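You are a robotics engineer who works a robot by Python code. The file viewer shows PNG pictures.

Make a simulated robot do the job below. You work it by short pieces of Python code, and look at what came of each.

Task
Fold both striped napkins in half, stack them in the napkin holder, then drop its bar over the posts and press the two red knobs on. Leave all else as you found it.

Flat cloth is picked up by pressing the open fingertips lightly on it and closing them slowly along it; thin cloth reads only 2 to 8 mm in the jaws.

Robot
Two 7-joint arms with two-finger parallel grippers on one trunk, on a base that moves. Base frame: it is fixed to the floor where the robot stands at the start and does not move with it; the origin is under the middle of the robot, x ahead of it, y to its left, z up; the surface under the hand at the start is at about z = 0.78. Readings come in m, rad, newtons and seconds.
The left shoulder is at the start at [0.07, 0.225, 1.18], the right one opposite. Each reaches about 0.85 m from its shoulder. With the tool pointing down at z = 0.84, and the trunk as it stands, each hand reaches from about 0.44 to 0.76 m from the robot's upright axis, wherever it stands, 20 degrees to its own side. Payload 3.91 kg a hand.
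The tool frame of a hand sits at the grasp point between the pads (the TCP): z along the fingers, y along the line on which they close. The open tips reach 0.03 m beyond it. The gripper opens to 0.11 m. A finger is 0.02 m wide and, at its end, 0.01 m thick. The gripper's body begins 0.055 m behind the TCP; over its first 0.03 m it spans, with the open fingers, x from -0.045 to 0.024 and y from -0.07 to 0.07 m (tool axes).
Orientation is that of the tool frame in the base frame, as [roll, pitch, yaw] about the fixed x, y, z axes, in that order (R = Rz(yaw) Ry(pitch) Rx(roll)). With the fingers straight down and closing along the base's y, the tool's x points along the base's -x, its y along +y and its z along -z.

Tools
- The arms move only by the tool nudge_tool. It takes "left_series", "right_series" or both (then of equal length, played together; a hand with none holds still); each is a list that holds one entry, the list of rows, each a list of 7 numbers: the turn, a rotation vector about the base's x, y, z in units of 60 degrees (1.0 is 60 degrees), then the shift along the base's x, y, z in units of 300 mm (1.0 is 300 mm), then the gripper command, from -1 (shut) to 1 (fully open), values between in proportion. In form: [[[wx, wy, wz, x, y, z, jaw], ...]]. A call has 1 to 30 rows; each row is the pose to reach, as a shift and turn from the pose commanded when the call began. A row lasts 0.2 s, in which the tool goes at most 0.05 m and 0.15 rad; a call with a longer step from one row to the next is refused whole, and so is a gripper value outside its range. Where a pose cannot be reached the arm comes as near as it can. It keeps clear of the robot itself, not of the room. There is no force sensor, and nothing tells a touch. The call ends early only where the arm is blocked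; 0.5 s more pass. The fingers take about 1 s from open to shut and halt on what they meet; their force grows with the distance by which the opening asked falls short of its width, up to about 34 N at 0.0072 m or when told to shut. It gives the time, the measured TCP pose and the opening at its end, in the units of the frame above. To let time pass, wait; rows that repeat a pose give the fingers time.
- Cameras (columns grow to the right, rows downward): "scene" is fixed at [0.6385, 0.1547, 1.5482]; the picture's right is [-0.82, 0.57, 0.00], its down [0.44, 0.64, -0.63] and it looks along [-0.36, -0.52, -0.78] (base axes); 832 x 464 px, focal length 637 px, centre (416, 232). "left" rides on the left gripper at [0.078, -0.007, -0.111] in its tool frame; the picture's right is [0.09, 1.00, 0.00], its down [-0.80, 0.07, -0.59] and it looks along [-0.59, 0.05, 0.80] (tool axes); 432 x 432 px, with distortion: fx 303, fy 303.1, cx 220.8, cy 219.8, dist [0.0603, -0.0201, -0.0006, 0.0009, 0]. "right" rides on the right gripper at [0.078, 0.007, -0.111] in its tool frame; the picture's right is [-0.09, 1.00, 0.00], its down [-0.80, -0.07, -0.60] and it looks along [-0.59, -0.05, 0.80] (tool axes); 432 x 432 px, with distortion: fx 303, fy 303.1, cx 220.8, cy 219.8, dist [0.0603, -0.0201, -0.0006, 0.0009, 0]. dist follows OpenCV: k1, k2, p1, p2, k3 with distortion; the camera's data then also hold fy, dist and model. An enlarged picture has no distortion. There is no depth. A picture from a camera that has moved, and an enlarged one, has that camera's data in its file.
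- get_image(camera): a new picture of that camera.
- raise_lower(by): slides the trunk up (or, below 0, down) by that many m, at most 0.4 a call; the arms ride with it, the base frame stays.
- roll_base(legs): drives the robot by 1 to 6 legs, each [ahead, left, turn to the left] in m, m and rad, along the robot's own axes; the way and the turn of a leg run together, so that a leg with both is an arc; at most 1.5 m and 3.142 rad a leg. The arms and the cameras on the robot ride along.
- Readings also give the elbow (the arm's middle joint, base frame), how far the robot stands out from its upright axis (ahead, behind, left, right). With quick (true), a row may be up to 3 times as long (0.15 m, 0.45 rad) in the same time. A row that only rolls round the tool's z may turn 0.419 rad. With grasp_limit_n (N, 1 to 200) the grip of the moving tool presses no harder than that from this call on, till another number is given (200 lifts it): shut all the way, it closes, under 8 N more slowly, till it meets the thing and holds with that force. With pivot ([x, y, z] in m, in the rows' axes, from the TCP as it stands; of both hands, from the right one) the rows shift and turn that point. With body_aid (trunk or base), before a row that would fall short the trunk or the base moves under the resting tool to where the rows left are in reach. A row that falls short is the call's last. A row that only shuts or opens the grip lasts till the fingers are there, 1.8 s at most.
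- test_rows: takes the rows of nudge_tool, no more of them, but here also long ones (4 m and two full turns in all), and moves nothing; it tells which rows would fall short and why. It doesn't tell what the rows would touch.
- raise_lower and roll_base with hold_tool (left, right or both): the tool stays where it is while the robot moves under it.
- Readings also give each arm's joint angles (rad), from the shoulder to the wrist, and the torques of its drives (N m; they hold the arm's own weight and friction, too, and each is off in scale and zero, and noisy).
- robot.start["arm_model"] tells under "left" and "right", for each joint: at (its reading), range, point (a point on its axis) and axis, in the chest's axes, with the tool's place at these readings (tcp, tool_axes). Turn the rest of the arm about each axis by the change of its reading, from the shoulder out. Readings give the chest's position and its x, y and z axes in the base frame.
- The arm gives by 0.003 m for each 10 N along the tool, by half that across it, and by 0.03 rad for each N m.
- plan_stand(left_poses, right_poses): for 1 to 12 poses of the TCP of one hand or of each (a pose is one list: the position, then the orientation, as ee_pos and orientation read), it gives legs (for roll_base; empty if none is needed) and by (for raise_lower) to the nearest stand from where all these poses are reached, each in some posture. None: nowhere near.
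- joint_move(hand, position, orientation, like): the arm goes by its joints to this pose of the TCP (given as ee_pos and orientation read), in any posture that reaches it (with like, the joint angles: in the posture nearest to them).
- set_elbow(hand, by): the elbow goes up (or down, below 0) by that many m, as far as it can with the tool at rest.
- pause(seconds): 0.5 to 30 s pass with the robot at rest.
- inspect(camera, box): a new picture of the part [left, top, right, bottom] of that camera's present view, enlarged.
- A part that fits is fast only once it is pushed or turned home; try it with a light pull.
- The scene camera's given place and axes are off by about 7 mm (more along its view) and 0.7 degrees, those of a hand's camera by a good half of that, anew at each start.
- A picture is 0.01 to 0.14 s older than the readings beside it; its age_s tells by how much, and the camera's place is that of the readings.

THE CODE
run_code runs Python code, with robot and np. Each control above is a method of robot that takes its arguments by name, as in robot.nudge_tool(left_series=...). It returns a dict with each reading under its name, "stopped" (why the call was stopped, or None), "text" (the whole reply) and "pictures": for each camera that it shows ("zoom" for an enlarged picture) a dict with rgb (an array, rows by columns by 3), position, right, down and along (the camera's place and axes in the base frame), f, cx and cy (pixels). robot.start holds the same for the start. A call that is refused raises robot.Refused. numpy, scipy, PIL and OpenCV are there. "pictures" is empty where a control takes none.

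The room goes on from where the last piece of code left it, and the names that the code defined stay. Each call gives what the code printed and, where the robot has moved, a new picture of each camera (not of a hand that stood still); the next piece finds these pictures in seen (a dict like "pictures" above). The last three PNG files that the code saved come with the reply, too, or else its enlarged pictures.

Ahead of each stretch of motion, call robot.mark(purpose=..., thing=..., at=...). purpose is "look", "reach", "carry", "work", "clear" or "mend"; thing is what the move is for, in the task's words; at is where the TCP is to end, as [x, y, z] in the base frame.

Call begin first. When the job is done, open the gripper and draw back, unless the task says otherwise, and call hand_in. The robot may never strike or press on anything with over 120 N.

Request:
begin()

```text
The code runs in /workdir/runs/start0.
time_s: 0.0
left_ee_pos: [0.3716, -0.0577, 1.01]
left_orientation: [3.14, -0.001, 3.141]
left_opening: 0.1101
left_joint angles: [1.986, 0.093, -1.655, 1.796, -1.431, 0.391, -3.0]
left_joint torques: [13.01, 2.32, 7.26, -3.36, -0.03, 0.03, -0.03]
left_elbow: [0.3475, 0.233, 1.3004]
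right_ee_pos: [0.3635, -0.4951, 0.9951]
right_orientation: [3.141, -0.001, 3.141]
right_opening: 0.1098
right_joint angles: [0.136, 2.004, -0.223, 1.873, -1.367, 0.384, 1.836]
right_joint torques: [6.75, 13.5, 7.66, -2.38, -0.07, -0.01, 0.08]
right_elbow: [0.0735, -0.4998, 1.3039]
trunk travel left (down, up): [-0.675, 0.265]
robot x, y, heading: [-0.0004, -0.0018, -0.008]
stands out: [0.416, 0.265, 0.289, 0.572]
chest position: [0.0037, -0.0029, 1.1803]
chest axes: [[1.0, 0.0, -0.0033], [0.0, 1.0, 0.0023], [0.0033, -0.0023, 1.0]]
at 0 s; pictures: scene, right, left
```

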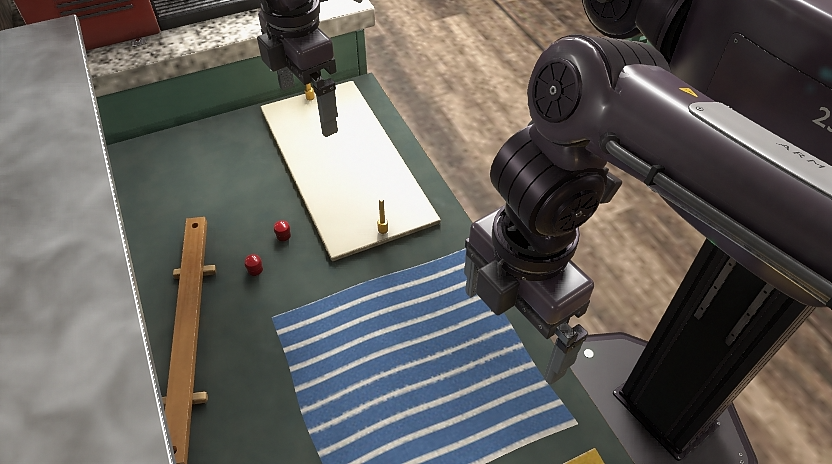

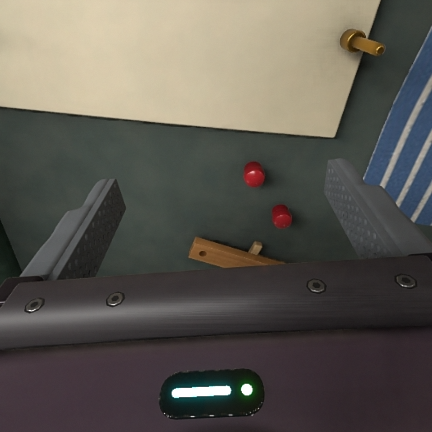

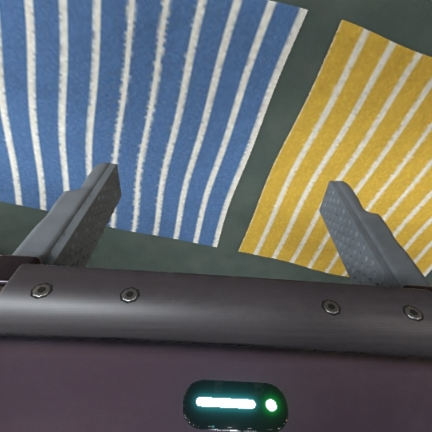

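```python
import pprint
for k,v in robot.start.items():
    if k in('pictures',): continue
    print(k, v)
for c,p in robot.start['pictures'].items():
    print(c,{k:(v if k!='rgb' else v.shape) for k,v in p.items()})
print([m for m in dir(robot) if not m.startswith('_')])
```

```text
stopped None
text time_s: 0.0
left_ee_pos: [0.3716, -0.0577, 1.01]
left_orientation: [3.14, -0.001, 3.141]
left_opening: 0.1101
left_joint angles: [1.986, 0.093, -1.655, 1.796, -1.431, 0.391, -3.0]
left_joint torques: [13.01, 2.32, 7.26, -3.36, -0.03, 0.03, -0.03]
left_elbow: [0.3475, 0.233, 1.3004]
right_ee_pos: [0.3635, -0.4951, 0.9951]
right_orientation: [3.141, -0.001, 3.141]
right_opening: 0.1098
right_joint angles: [0.136, 2.004, -0.223, 1.873, -1.367, 0.384, 1.836]
right_joint torques: [6.75, 13.5, 7.66, -2.38, -0.07, -0.01, 0.08]
right_elbow: [0.0735, -0.4998, 1.3039]
trunk travel left (down, up): [-0.675, 0.265]
robot x, y, heading: [-0.0004, -0.0018, -0.008]
stands out: [0.416, 0.265, 0.289, 0.572]
chest position: [0.0037, -0.0029, 1.1803]
chest axes: [[1.0, 0.0, -0.0033], [0.0, 1.0, 0.0023], [0.0033, -0.0023, 1.0]]
time_s 0.0
left_ee_pos [0.3716, -0.0577, 1.01]
left_orientation [3.14, -0.001, 3.141]
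left_opening 0.1101
left_joint angles [1.986, 0.093, -1.655, 1.796, -1.431, 0.391, -3.0]
left_joint torques [13.01, 2.32, 7.26, -3.36, -0.03, 0.03, -0.03]
left_elbow [0.3475, 0.233, 1.3004]
right_ee_pos [0.3635, -0.4951, 0.9951]
right_orientation [3.141, -0.001, 3.141]
right_opening 0.1098
right_joint angles [0.136, 2.004, -0.223, 1.873, -1.367, 0.384, 1.836]
right_joint torques [6.75, 13.5, 7.66, -2.38, -0.07, -0.01, 0.08]
right_elbow [0.0735, -0.4998, 1.3039]
trunk travel left (down, up) [-0.675, 0.265]
robot x, y, heading [-0.0004, -0.0018, -0.008]
stands out [0.416, 0.265, 0.289, 0.572]
chest position [0.0037, -0.0029, 1.1803]
chest axes [[1.0, 0.0, -0.0033], [0.0, 1.0, 0.0023], [0.0033, -0.0023, 1.0]]
arm_model {'left': {'at': [1.98688, 0.09303, -1.65422, 1.79507, -1.43134, 0.39148, -2.9997], 'range': [[-1.15192, 2.96706], [-0.40143, 2.56563], [-2.56563, 2.56563], [0.03491, 2.51327], [-1.46608, 1.46608], [-2.00713, 2.00713], [-3.00197, 3.00197]], 'point': [[0.0661, 0.1578, 0.0], [0.0661, 0.2278, -0.0001], [0.148, 0.2362, 0.0364], [0.3413, 0.2361, 0.1207], [0.3349, -0.0482, 0.0928], [0.3636, -0.0525, 0.0236], [0.3639, -0.0527, -0.0314]], 'axis': [[0.0, -1.0, 0.0023], [-0.4072, 0.0021, 0.9133], [-0.9094, -0.0939, -0.4052], [0.3987, 0.0808, -0.9135], [-0.913, 0.1292, -0.3871], [0.1414, 0.99, -0.003], [-0.0055, 0.0038, 1.0]], 'slides': [False, False, False, False, False, False, False], 'tcp': [0.3646, -0.0532, -0.1664], 'tool_axes': [[-1.0, 0.0, -0.0055], [0.0, 1.0, -0.0038], [0.0055, -0.0038, -1.0]]}, 'right': {'at': [0.13614, 2.00294, -0.2227, 1.87291, -1.36572, 0.38432, 1.83574], 'range': [[-1.15192, 2.96706], [-0.40143, 2.56563], [-2.56563, 2.56563], [0.03491, 2.51327], [-1.46608, 1.46608], [-2.00713, 2.00713], [-3.00197, 3.00197]], 'point': [[0.0661, -0.1522, 0.0008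], [0.0661, -0.2222, 0.0009], [0.0609, -0.3039, 0.0384], [0.0685, -0.4962, 0.1247], [0.3487, -0.4624, 0.0798], [0.3564, -0.4898, 0.0104], [0.3567, -0.4899, -0.0446]], 'axis': [[0.0, -1.0, 0.0023], [-0.9903, -0.0003, -0.139], [-0.0582, -0.9071, 0.4168], [0.0957, 0.4105, 0.9068], [0.2401, -0.8936, 0.3792], [0.9653, 0.2613, 0.0044], [0.0055, -0.0034, -1.0]], 'slides': [False, False, False, False, False, False, False], 'tcp': [0.3574, -0.4904, -0.1796], 'tool_axes': [[-1.0, 0.0007, -0.0055], [0.0007, 1.0, -0.0034], [0.0055, -0.0034, -1.0]]}}
scene {'position': array([0.6385, 0.1547, 1.5482]), 'right': array([-0.8206,  0.5715,  0.    ]), 'down': array([ 0.4432,  0.6363, -0.6315]), 'along': array([-0.3609, -0.5182, -0.7754]), 'f': 637.4, 'cx': 416.0, 'cy': 232.0, 'age_s': 0.108, 'rgb': (464, 832, 3)}
right {'position': array([ 0.2837, -0.4886,  1.1071]), 'right': array([0.0888, 0.9961, 0.001 ]), 'down': array([ 0.8021, -0.0722,  0.5929]), 'along': array([ 0.5906, -0.0519, -0.8053]), 'f': 303.0, 'cx': 220.8, 'cy': 219.8, 'fy': 303.1, 'dist': array([ 0.0603, -0.0201, -0.0006,  0.0009,  0.    ]), 'model': 'radial', 'age_s': 0.122, 'rgb': (432, 432, 3)}
left {'position': array([ 0.2931, -0.0665,  1.1223]), 'right': array([-8.850e-02,  9.961e-01,  9.000e-04]), 'down': array([0.8014, 0.0706, 0.594 ]), 'along': array([ 0.5917,  0.0533, -0.8045]), 'f': 303.0, 'cx': 220.8, 'cy': 219.8, 'fy': 303.1, 'dist': array([ 0.0603, -0.0201, -0.0006,  0.0009,  0.    ]), 'model': 'radial', 'age_s': 0.111, 'rgb': (432, 432, 3)}
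['Refused', 'start']
at 0 s; pictures: none, as the robot has not moved
```

```python
from PIL import Image
import cv2
def save(p,name,s=1):
    im=Image.fromarray(p['rgb'] if isinstance(p,dict) else p)
    if s!=1: im=im.resize((int(im.width*s),int(im.height*s)),Image.LANCZOS)
    im.save(name)
S0=robot.start['pictures']
save(S0['scene'],'s.png',2)
save(S0['left'],'l.png',2)
save(S0['right'],'r.png',2)
```

```text
at 0 s; pictures: s.png, l.png, r.png
```

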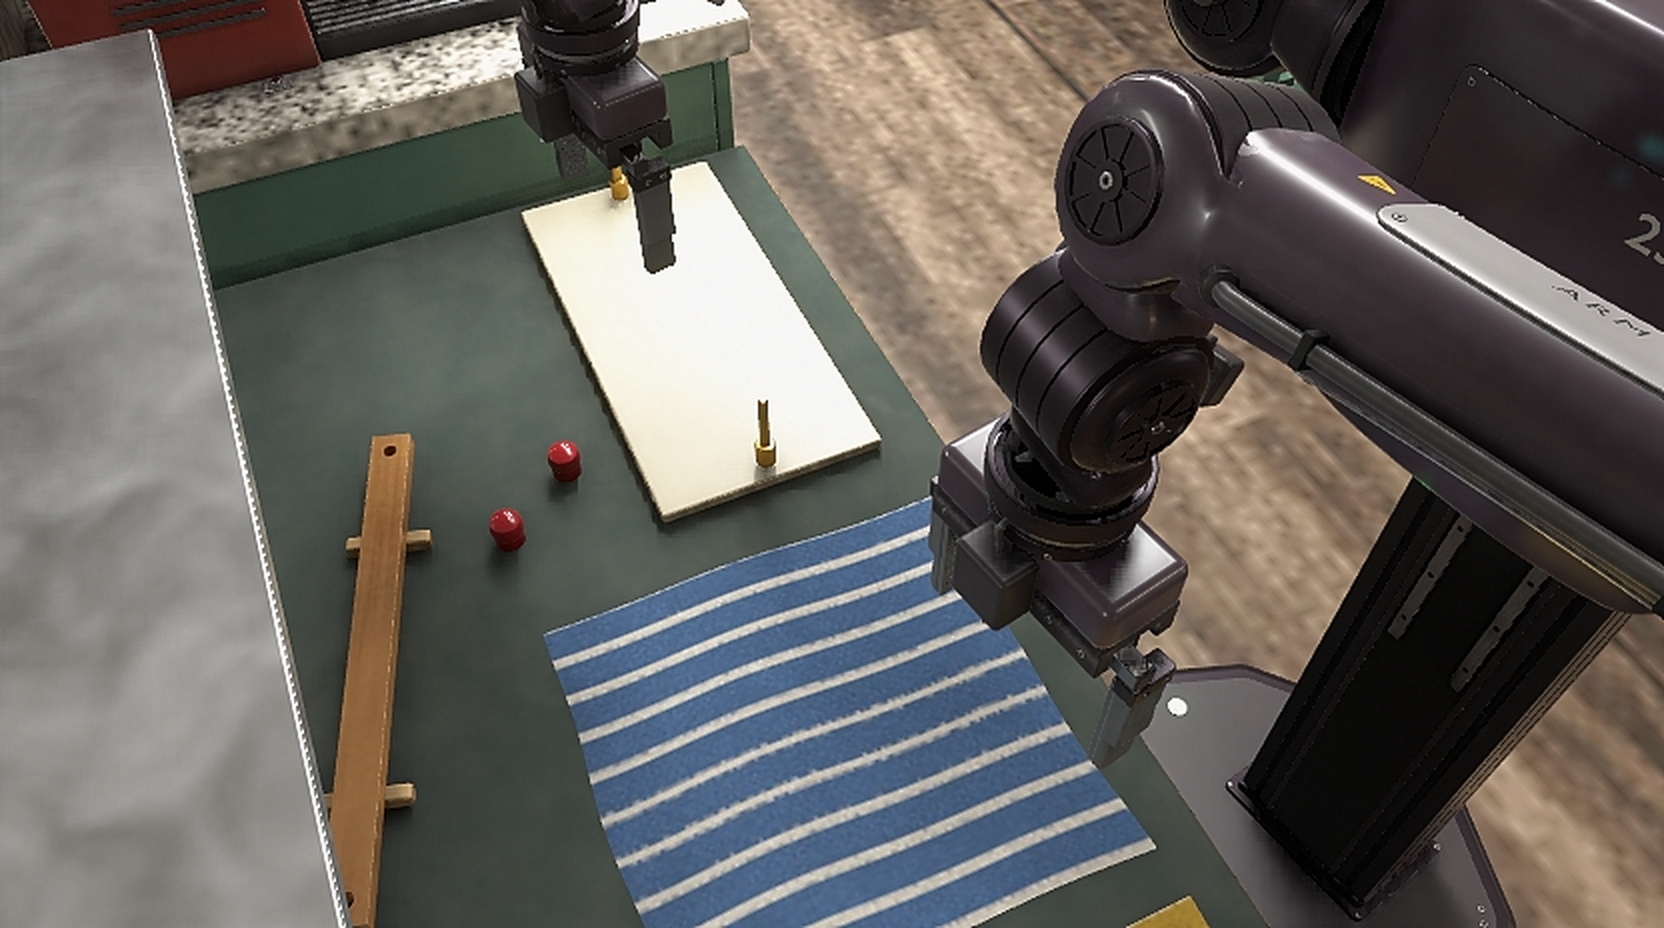

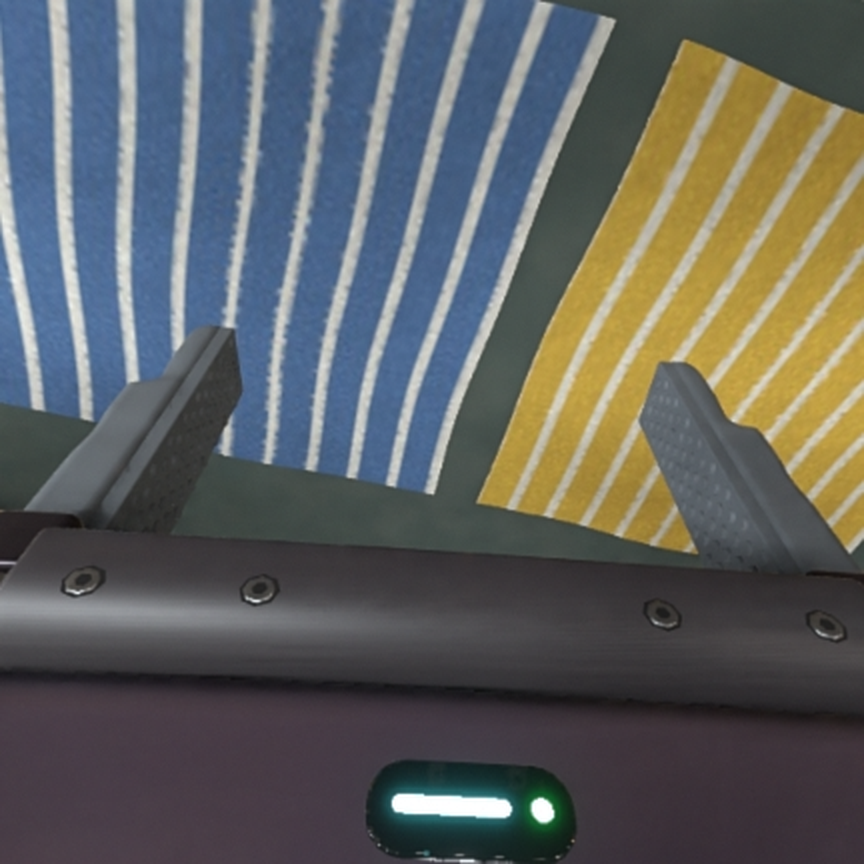

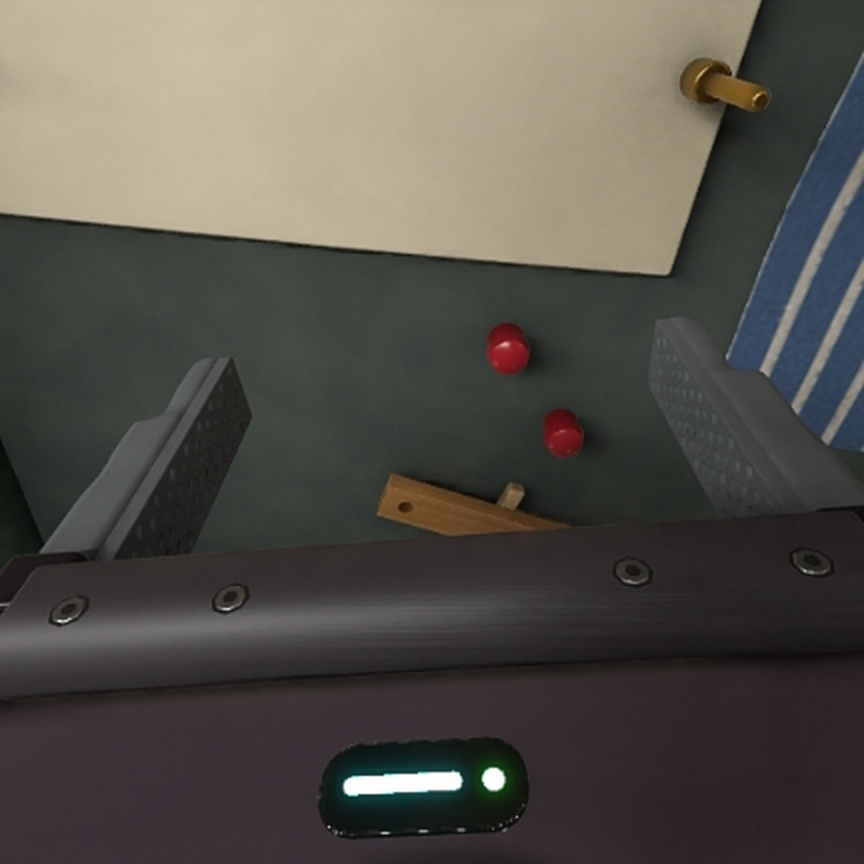

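```python
def ray(p,u,v):
    if 'dist' in p and p.get('dist') is not None and np.any(p['dist']):
        K=np.array([[p['f'],0,p['cx']],[0,p.get('fy',p['f']),p['cy']],[0,0,1]])
        x,y=cv2.undistortPoints(np.array([[[u,v]]],float),K,np.array(p['dist'],float))[0,0]
    else:
        x=(u-p['cx'])/p['f']; y=(v-p['cy'])/p.get('fy',p['f'])
    d=np.array(p['along'])+x*np.array(p['right'])+y*np.array(p['down'])
    return np.array(p['position']),d/np.linalg.norm(d)
def onz(p,u,v,z):
    o,d=ray(p,u,v); return o+d*(z-o[2])/d[2]
def proj(p,P):
    P=np.asarray(P,float); q=P-np.array(p['position'])
    z=q@np.array(p['along']); x=(q@np.array(p['right']))/z; y=(q@np.array(p['down']))/z
    if 'dist' in p and p.get('dist') is not None:
        k1,k2,p1,p2,k3=p['dist']; r2=x*x+y*y; rad=1+k1*r2+k2*r2*r2+k3*r2**3
        x,y=x*rad+2*p1*x*y+p2*(r2+2*x*x), y*rad+p1*(r2+2*y*y)+2*p2*x*y
        bad=(r2>2.0)|(z<=0); x=np.where(bad,-99,x)
    return np.stack([p['cx']+p['f']*x,p['cy']+p.get('fy',p['f'])*y],-1)
def tri(*obs):
    A=np.zeros((3,3));b=np.zeros(3);rs=[]
    for p,u,v in obs:
        o,d=ray(p,u,v);M=np.eye(3)-np.outer(d,d);A+=M;b+=M@o;rs.append((o,M))
    X=np.linalg.solve(A,b)
    return X,[round(float(np.linalg.norm(M@(X-o))),4) for o,M in rs]
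def ortho(p,z,x0,x1,y0,y1,res=0.001,grid=0.05):
    # up = +x, left = +y
    xs=np.arange(x1,x0,-res); ys=np.arange(y1,y0,-res)
    X,Y=np.meshgrid(xs,ys,indexing='ij')
    uv=proj(p,np.stack([X,Y,np.full_like(X,z)],-1)).astype(np.float32)
    im=cv2.remap(p['rgb'],uv[...,0],uv[...,1],cv2.INTER_CUBIC)
    im=np.ascontiguousarray(im)
    if grid:
        ov=im.copy()
        for g in np.arange(np.ceil(x0/grid)*grid,x1,grid):
            r=int(round((x1-g)/res)); cv2.line(ov,(0,r),(im.shape[1],r),(0,255,255),1); cv2.putText(im,'%.2f'%g,(2,r-2),0,0.4,(255,60,255),1);cv2.putText(ov,'%.2f'%g,(2,r-2),0,0.4,(255,60,255),1)
        for g in np.arange(np.ceil(y0/grid)*grid,y1,grid):
            c=int(round((y1-g)/res)); cv2.line(ov,(c,0),(c,im.shape[0]),(0,255,255),1); cv2.putText(im,'%.2f'%g,(c+2,12),0,0.4,(255,60,255),1);cv2.putText(ov,'%.2f'%g,(c+2,12),0,0.4,(255,60,255),1)
        im=cv2.addWeighted(im,0.7,ov,0.3,0)
    return im
np.set_printoptions(precision=4,suppress=True)
for c in ['scene','left','right']:
    save(ortho(S0[c],0.78,0.15,0.95,-0.85,0.45),c+'_o.png')
sc,L,R=S0['scene'],S0['left'],S0['right']
print('knob1 top',tri((sc,564/2,453/2),(R,509/2,355/2)))
print('knob2 top',tri((sc,506/2,520/2),(R,565/2,438/2)))
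print('post top',tri((sc,763/2,402/2),(R,760/2,98/2)))
print('board corner',tri((sc,664/2,515/2),(R,670/2,274/2)))
print('bar hole',tri((sc,390/2,451/2),(R,405/2,507/2)))
print('blue corner',tri((sc,1156/2,848/2),(L,614/2,18/2)))
print('yel corner',tri((sc,1190/2,896/2),(L,683/2,40/2)))
```

```text
knob1 top (array([ 0.4518, -0.4661,  0.8042]), [0.0015, 0.0015])
knob2 top (array([ 0.5148, -0.4333,  0.803 ]), [0.0026, 0.0026])
post top (array([ 0.3266, -0.3806,  0.861 ]), [0.0, 0.0])
board corner (array([ 0.4165, -0.3795,  0.7944]), [0.0009, 0.0009])
bar hole (array([ 0.5595, -0.539 ,  0.8073]), [0.0023, 0.0023])
blue corner (array([0.2988, 0.0116, 0.7929]), [0.0018, 0.0018])
yel corner (array([0.3038, 0.0446, 0.7932]), [0.0024, 0.0024])
at 0 s; pictures: scene_o.png, left_o.png, right_o.png
```

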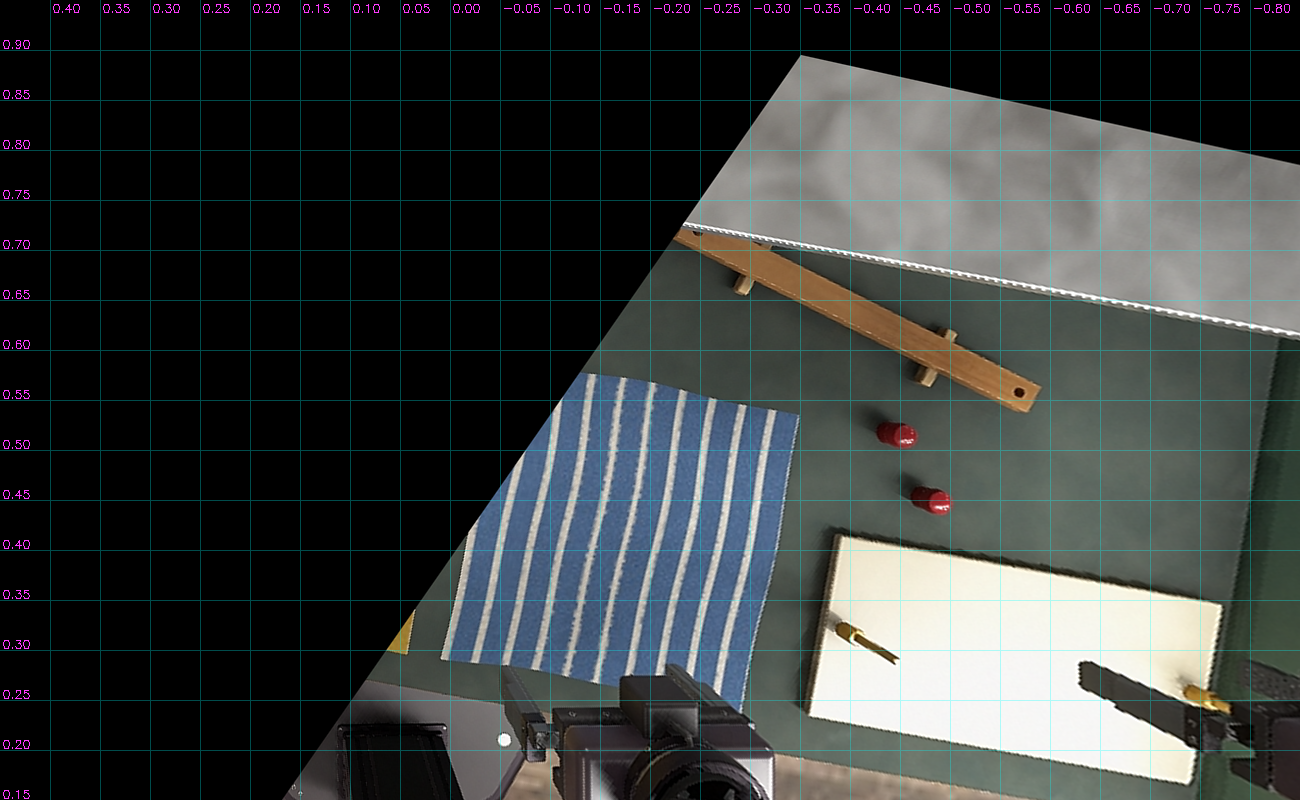

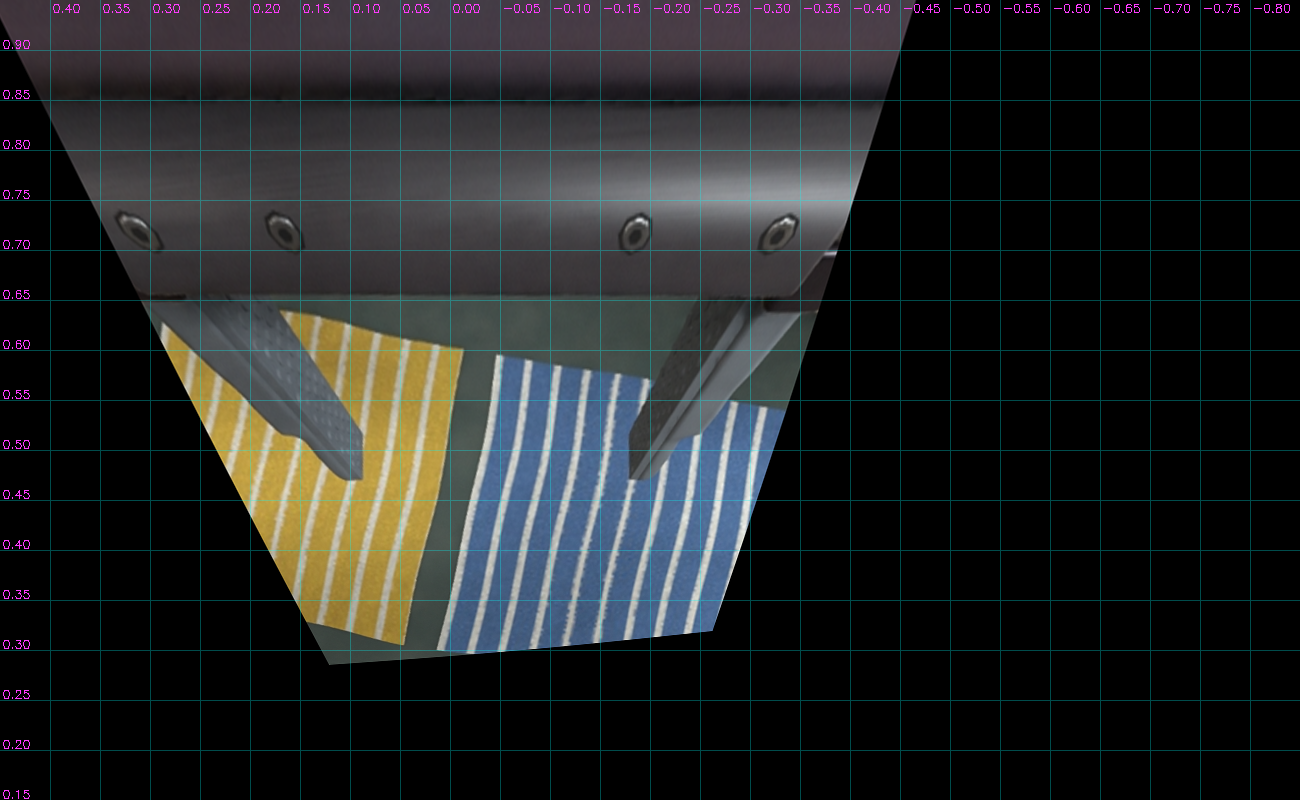

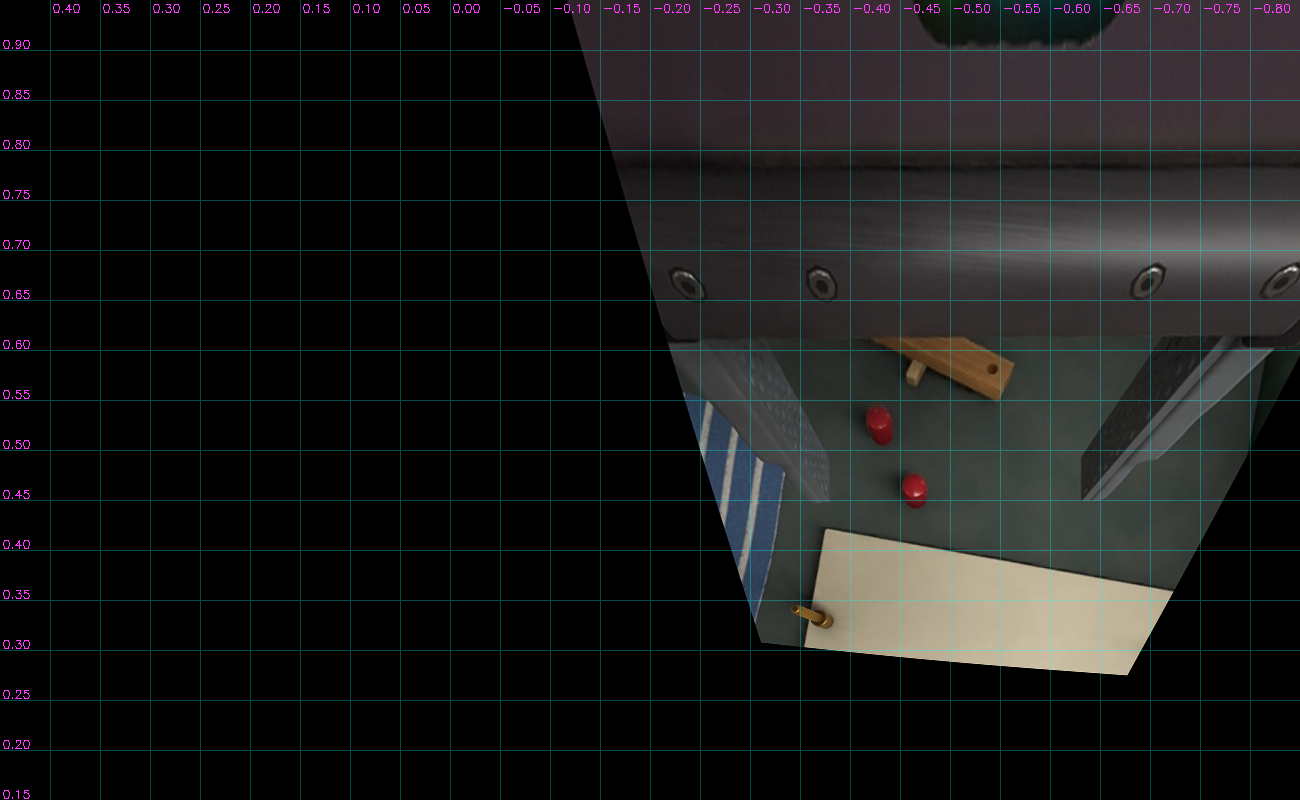

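```python
th=np.radians(-10.2)
U=np.array([np.cos(th),np.sin(th),0]);V=np.array([-np.sin(th),np.cos(th),0]);Z=np.array([0,0,1.])
def T(P): P=np.asarray(P); return np.stack([P@U,P@V,P@Z],-1)
def B(u,v,z): return u*U+v*V+z*Z
for z in [0.9,1.0,1.05,1.1,1.15,1.2,1.25,1.3]:
    print(z,T(onz(sc,76,15,z)),T(onz(sc,174,462,z)),T(onz(sc,0,30,z)))
for uv in [(371,73),(108,144),(470,222),(632,462)]:
    print(uv,T(onz(sc,*uv,0.785)))
z1=robot.inspect(camera='scene',box=[0,0,240,160])['pictures']['zoom']
z2=robot.inspect(camera='scene',box=[340,170,440,260])['pictures']['zoom']
z3=robot.inspect(camera='scene',box=[160,200,310,300])['pictures']['zoom']
print({k:(v if k!='rgb' else v.shape) for k,v in z2.items()})
```

```text
0.9 [ 0.7297 -0.9334  0.9   ] [ 0.7292 -0.0435  0.9   ] [ 0.857  -0.9398  0.9   ]
1.0 [ 0.7098 -0.7485  1.    ] [0.7094 0.0041 1.    ] [ 0.8175 -0.7539  1.    ]
1.05 [ 0.6999 -0.656   1.05  ] [0.6995 0.028  1.05  ] [ 0.7978 -0.6609  1.05  ]
1.1 [ 0.69   -0.5635  1.1   ] [0.6896 0.0518 1.1   ] [ 0.778  -0.5679  1.1   ]
1.15 [ 0.68   -0.4711  1.15  ] [0.6797 0.0756 1.15  ] [ 0.7583 -0.475   1.15  ]
1.2 [ 0.6701 -0.3786  1.2   ] [0.6699 0.0994 1.2   ] [ 0.7385 -0.382   1.2   ]
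1.25 [ 0.6602 -0.2861  1.25  ] [0.66   0.1232 1.25  ] [ 0.7188 -0.2891  1.25  ]
1.3 [ 0.6503 -0.1937  1.3   ] [0.6501 0.1471 1.3   ] [ 0.699  -0.1961  1.3   ]
(371, 73) [ 0.2552 -0.6971  0.785 ]
(108, 144) [ 0.7464 -0.7026  0.785 ]
(470, 222) [ 0.2565 -0.2827  0.785 ]
(632, 462) [0.2551 0.1297 0.785 ]
{'position': array([0.6385, 0.1547, 1.5482]), 'right': array([-0.8206,  0.5715,  0.    ]), 'down': array([ 0.4432,  0.6363, -0.6315]), 'along': array([-0.3609, -0.5182, -0.7754]), 'f': 3286.2, 'cx': 550.0, 'cy': 319.6, 'age_s': 0.108, 'rgb': (464, 832, 3)}
at 0 s; pictures: 002_zoom.png, 003_zoom.png, 004_zoom.png
```

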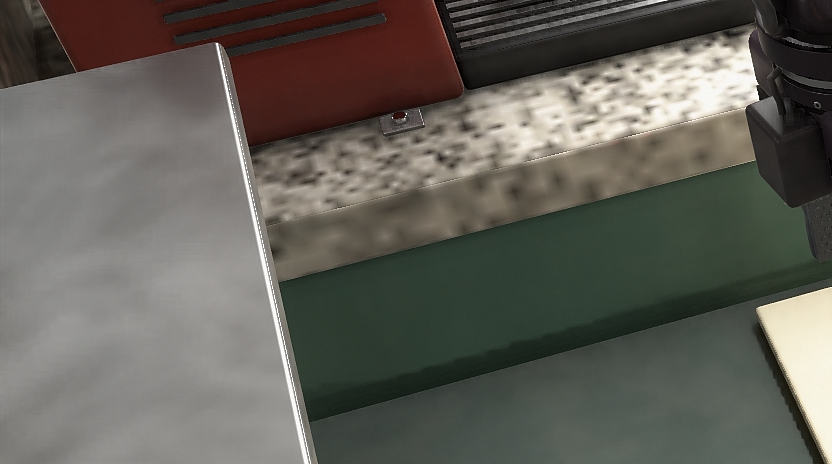

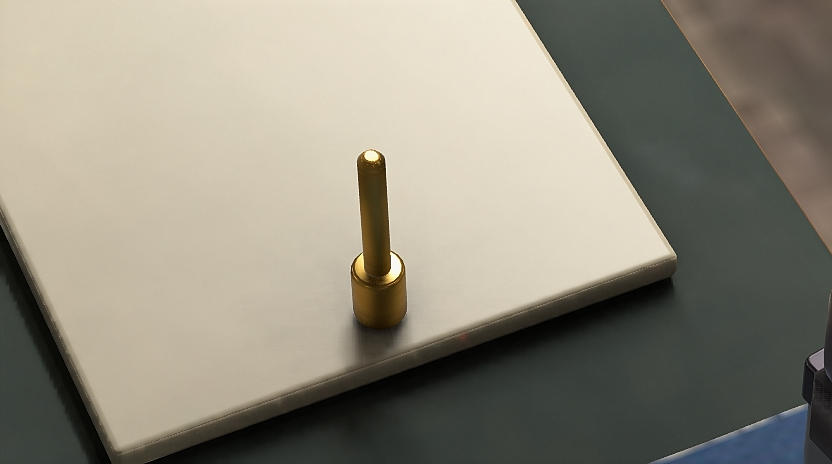

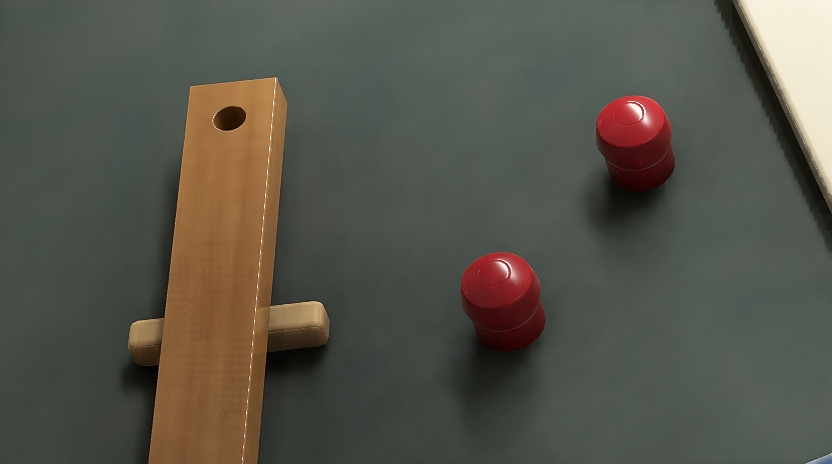

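```python
from scipy.spatial.transform import Rotation as Rot
from scipy.optimize import least_squares
AM=robot.start['arm_model']
def fk_chest(h,q,all=False):
    m=AM[h];Rm=np.eye(3);t=np.zeros(3);pts=[];axs=[]
    for i in range(7):
        a=np.array(m['axis'][i]);a=a/np.linalg.norm(a);p=np.array(m['point'][i])
        pts.append(Rm@p+t);axs.append(Rm@a)
        d=q[i]-m['at'][i];K=np.array([[0,-a[2],a[1]],[a[2],0,-a[0]],[-a[1],a[0],0]])
        Ri=np.eye(3)+np.sin(d)*K+(1-np.cos(d))*K@K
        t=Rm@(p-Ri@p)+t;Rm=Rm@Ri
    P=Rm@np.array(m['tcp'])+t;Rt=Rm@np.array(m['tool_axes']).T
    return (P,Rt,np.array(pts),np.array(axs)) if all else (P,Rt)
def chest_of(r): return np.array(r['chest position']),np.array(r['chest axes']).T
c0,C0=chest_of(robot.start)
for h in['left','right']:
    P,Rt=fk_chest(h,robot.start[h+'_joint angles']);print(c0+C0@P,robot.start[h+'_ee_pos'],Rot.from_matrix(C0@Rt).as_euler('xyz'))
    print('zero',fk_chest(h,np.zeros(7),True))
zl=robot.inspect(camera='left',box=[216,0,432,216])['pictures']['zoom']
zr=robot.inspect(camera='right',box=[320,0,420,100])['pictures']['zoom']
zr2=robot.inspect(camera='right',box=[180,150,300,270])['pictures']['zoom']
```

```text
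[ 0.3675 -0.0555  1.012 ] [0.3716, -0.0577, 1.01] [-3.1408  0.0016  3.1406]
zero (array([ 0.0688,  0.2259, -0.8502]), array([[-1.    ,  0.    ,  0.0033],
       [ 0.    ,  1.    , -0.0021],
       [-0.0033, -0.0021, -1.    ]]), array([[ 0.0661,  0.1578,  0.    ],
       [ 0.0662,  0.2278, -0.0002],
       [ 0.0665,  0.2275, -0.0902],
       [ 0.0871,  0.227 , -0.3001],
       [ 0.068 ,  0.2264, -0.5852],
       [ 0.0683,  0.2263, -0.6602],
       [ 0.0684,  0.2261, -0.7152]]), array([[ 0.    , -1.    ,  0.0023],
       [ 1.    ,  0.    ,  0.0033],
       [-0.0033,  0.0022,  1.    ],
       [ 0.0001, -1.    ,  0.0022],
       [ 1.    ,  0.    ,  0.0033],
       [-0.    , -1.    ,  0.0021],
       [-0.0033,  0.0021,  1.    ]]))
[ 0.3601 -0.4933  0.9985] [0.3635, -0.4951, 0.9951] [-3.1388  0.0007  3.14  ]
zero (array([ 0.0689, -0.2241, -0.8492]), array([[-1.    , -0.    ,  0.0032],
       [-0.    ,  1.    , -0.0023],
       [-0.0032, -0.0023, -1.    ]]), array([[ 0.0661, -0.1522,  0.0008],
       [ 0.0661, -0.2222,  0.0009],
       [ 0.0664, -0.2224, -0.0891],
       [ 0.0871, -0.2229, -0.299 ],
       [ 0.068 , -0.2235, -0.5842],
       [ 0.0682, -0.2236, -0.6592],
       [ 0.0685, -0.2238, -0.7142]]), array([[ 0.    , -1.    ,  0.0023],
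       [-1.    ,  0.    , -0.0033],
       [ 0.0033, -0.0023, -1.    ],
       [ 0.0001, -1.    ,  0.0022],
       [-1.    , -0.0001, -0.0033],
       [ 0.0001, -1.    ,  0.0022],
       [ 0.0032, -0.0023, -1.    ]]))
at 0 s; pictures: 005_zoom.png, 006_zoom.png, 007_zoom.png
```

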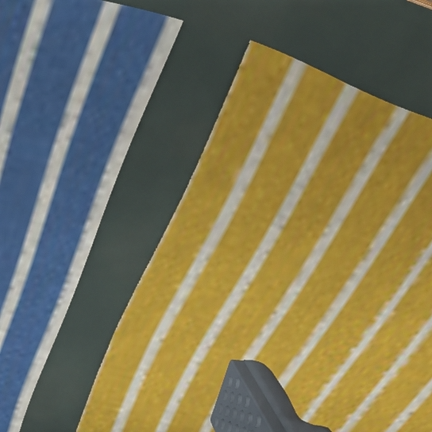

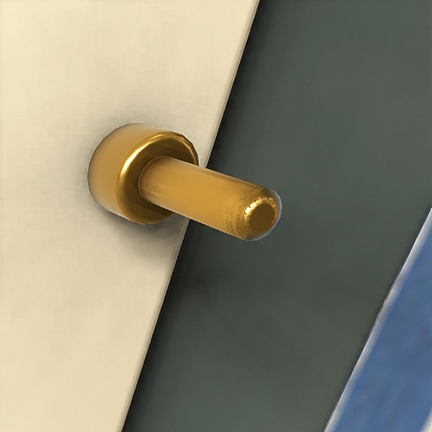

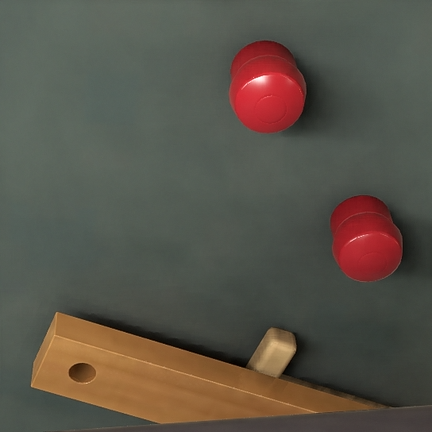

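```python
def show(n,*obs):
    X,e=tri(*obs);print(n,X,'T',T(X),e);return X
show('postL top',(z2,372,156),(zr,261,214))
show('postL collar top',(z2,378,267),(zr,160,191))
show('knob1 top',(z3,629,112),(zr2,270,109))
show('knob2 top',(z3,497,271),(zr2,370,258))
show('bar holeR',(z3,229,118),(zr2,82,373))
show('bar corner far',(z3,190,86),(zr2,31,386))
show('bar corner near',(z3,277,78),(zr2,54,335))
show('bar corner near bot',(z3,287,98),(zr2,56,312))
zz=robot.inspect(camera='scene',box=[520,390,640,464])['pictures']['zoom']
zz2=robot.inspect(camera='scene',box=[250,60,390,140])['pictures']['zoom']
zz3=robot.inspect(camera='scene',box=[140,380,280,464])['pictures']['zoom']
```

```text
postL top [ 0.3267 -0.3807  0.8625] T [ 0.3889 -0.3169  0.8625] [0.0002, 0.0002]
postL collar top [ 0.3284 -0.3799  0.8161] T [ 0.3905 -0.3157  0.8161] [0.001, 0.001]
knob1 top [ 0.4524 -0.4663  0.81  ] T [ 0.5278 -0.3788  0.81  ] [0.0016, 0.0016]
knob2 top [ 0.5153 -0.4335  0.8074] T [ 0.5839 -0.3354  0.8074] [0.002, 0.002]
bar holeR [ 0.5597 -0.5389  0.8075] T [ 0.6463 -0.4312  0.8075] [0.0026, 0.0026]
bar corner far [ 0.5649 -0.559   0.8074] T [ 0.6549 -0.4501  0.8074] [0.0027, 0.0027]
bar corner near [ 0.5402 -0.5465  0.8074] T [ 0.6284 -0.4422  0.8074] [0.0023, 0.0023]
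bar corner near bot [ 0.5392 -0.5466  0.7961] T [ 0.6275 -0.4425  0.7961] [0.0027, 0.0027]
at 0 s; pictures: 008_zoom.png, 009_zoom.png, 010_zoom.png
```

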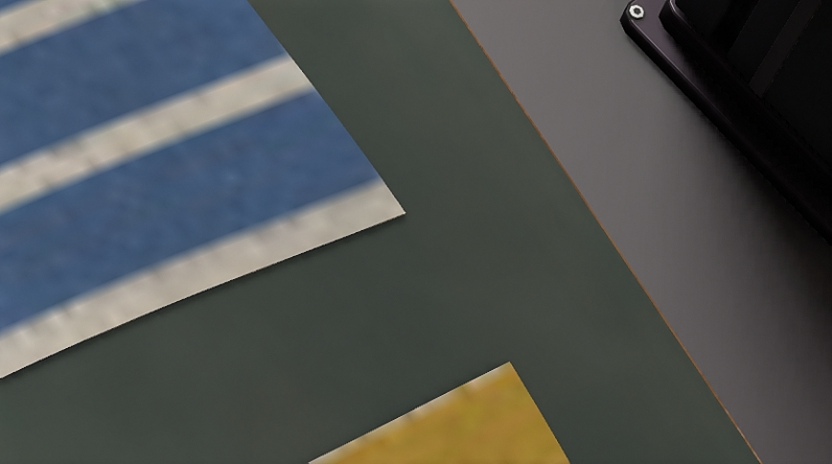

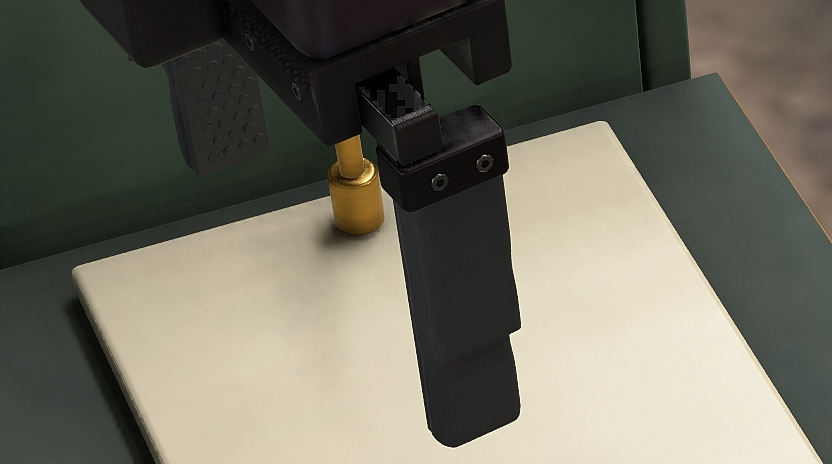

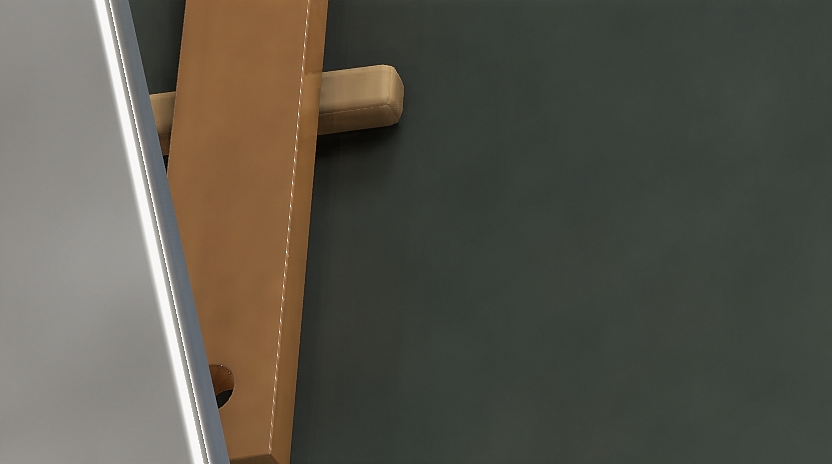

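```python
def onv(p,u,v,vv):
    o,d=ray(p,u,v); return o+d*(vv-o@V)/(d@V)
for vv in [-0.66,-0.68,-0.70,-0.72,-0.75]:
    print(vv,'slab top edge',T(onv(z1,500,165,vv)),'slab bottom',T(onv(z1,500,225,vv)),'corner',T(onv(sc,374,8,vv)),'cab corner',T(onv(sc,365,40,vv)))
for n,uv in dict(far=(75,268),near=(605,121)).items(): print('board R',n,T(onz(zz2,*uv,0.795)))
for n,uv in dict(far=(118,453),near=(676,256)).items(): print('board L',n,T(onz(z2,*uv,0.795)))
print('collar R',T(onz(zz2,353,170,0.816)),'collar L',T(onz(z2,378,267,0.816)))
print('holeL',T(onz(zz3,212,384,0.8075)),'holeR',T(onz(z3,229,118,0.8075)))
def orthoT(p,z,u0,u1,v0,v1,res=0.001,grid=0.05):
    us=np.arange(u1,u0,-res); vs=np.arange(v1,v0,-res)
    X,Y=np.meshgrid(us,vs,indexing='ij')
    uv=proj(p,X[...,None]*U+Y[...,None]*V+z*Z).astype(np.float32)
    im=np.ascontiguousarray(cv2.remap(p['rgb'],uv[...,0],uv[...,1],cv2.INTER_CUBIC))
    if grid:
        ov=im.copy();tx=[]
        for g in np.arange(np.ceil(u0/grid)*grid,u1,grid):
            r=int(round((u1-g)/res)); cv2.line(ov,(0,r),(im.shape[1],r),(0,255,255),1); tx.append(('%.2f'%g,(2,r-2)))
        for g in np.arange(np.ceil(v0/grid)*grid,v1,grid):
            c=int(round((v1-g)/res)); cv2.line(ov,(c,0),(c,im.shape[0]),(0,255,255),1); tx.append(('%.2f'%g,(c+2,12)))
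        im=cv2.addWeighted(im,0.7,ov,0.3,0)
        for s,o in tx: cv2.putText(im,s,o,0,0.4,(255,60,255),1)
    return im
save(orthoT(sc,0.785,0.24,0.66,-0.3,0.15,0.0005),'a.png')
save(orthoT(L,0.785,0.24,0.66,-0.3,0.45,0.0005),'b.png')
zc=robot.inspect(camera='scene',box=[260,240,480,340])['pictures']['zoom'];save(zc,'c.png')
```

```text
-0.66 slab top edge [ 0.596  -0.66    0.9473] slab bottom [ 0.6066 -0.66    0.9111] corner [ 0.2553 -0.66    0.945 ] cab corner [ 0.2757 -0.66    0.8875]
-0.68 slab top edge [ 0.5959 -0.68    0.9343] slab bottom [ 0.6068 -0.68    0.8974] corner [ 0.2478 -0.68    0.932 ] cab corner [ 0.2686 -0.68    0.8732]
-0.7 slab top edge [ 0.5958 -0.7     0.9213] slab bottom [ 0.6069 -0.7     0.8836] corner [ 0.2403 -0.7     0.9189] cab corner [ 0.2616 -0.7     0.859 ]
-0.72 slab top edge [ 0.5957 -0.72    0.9084] slab bottom [ 0.607  -0.72    0.8698] corner [ 0.2329 -0.72    0.9059] cab corner [ 0.2546 -0.72    0.8447]
-0.75 slab top edge [ 0.5955 -0.75    0.8889] slab bottom [ 0.6072 -0.75    0.8492] corner [ 0.2217 -0.75    0.8864] cab corner [ 0.244  -0.75    0.8233]
board R far [ 0.4777 -0.6771  0.795 ]
board R near [ 0.3004 -0.6767  0.795 ]
board L far [ 0.478 -0.299  0.795]
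board L near [ 0.3005 -0.2988  0.795 ]
collar R [ 0.3891 -0.6604  0.816 ] collar L [ 0.3895 -0.3155  0.816 ]
holeL [ 0.7455 -0.1028  0.8075] holeR [ 0.648  -0.4341  0.8075]
at 0 s; pictures: a.png, b.png, c.png
```

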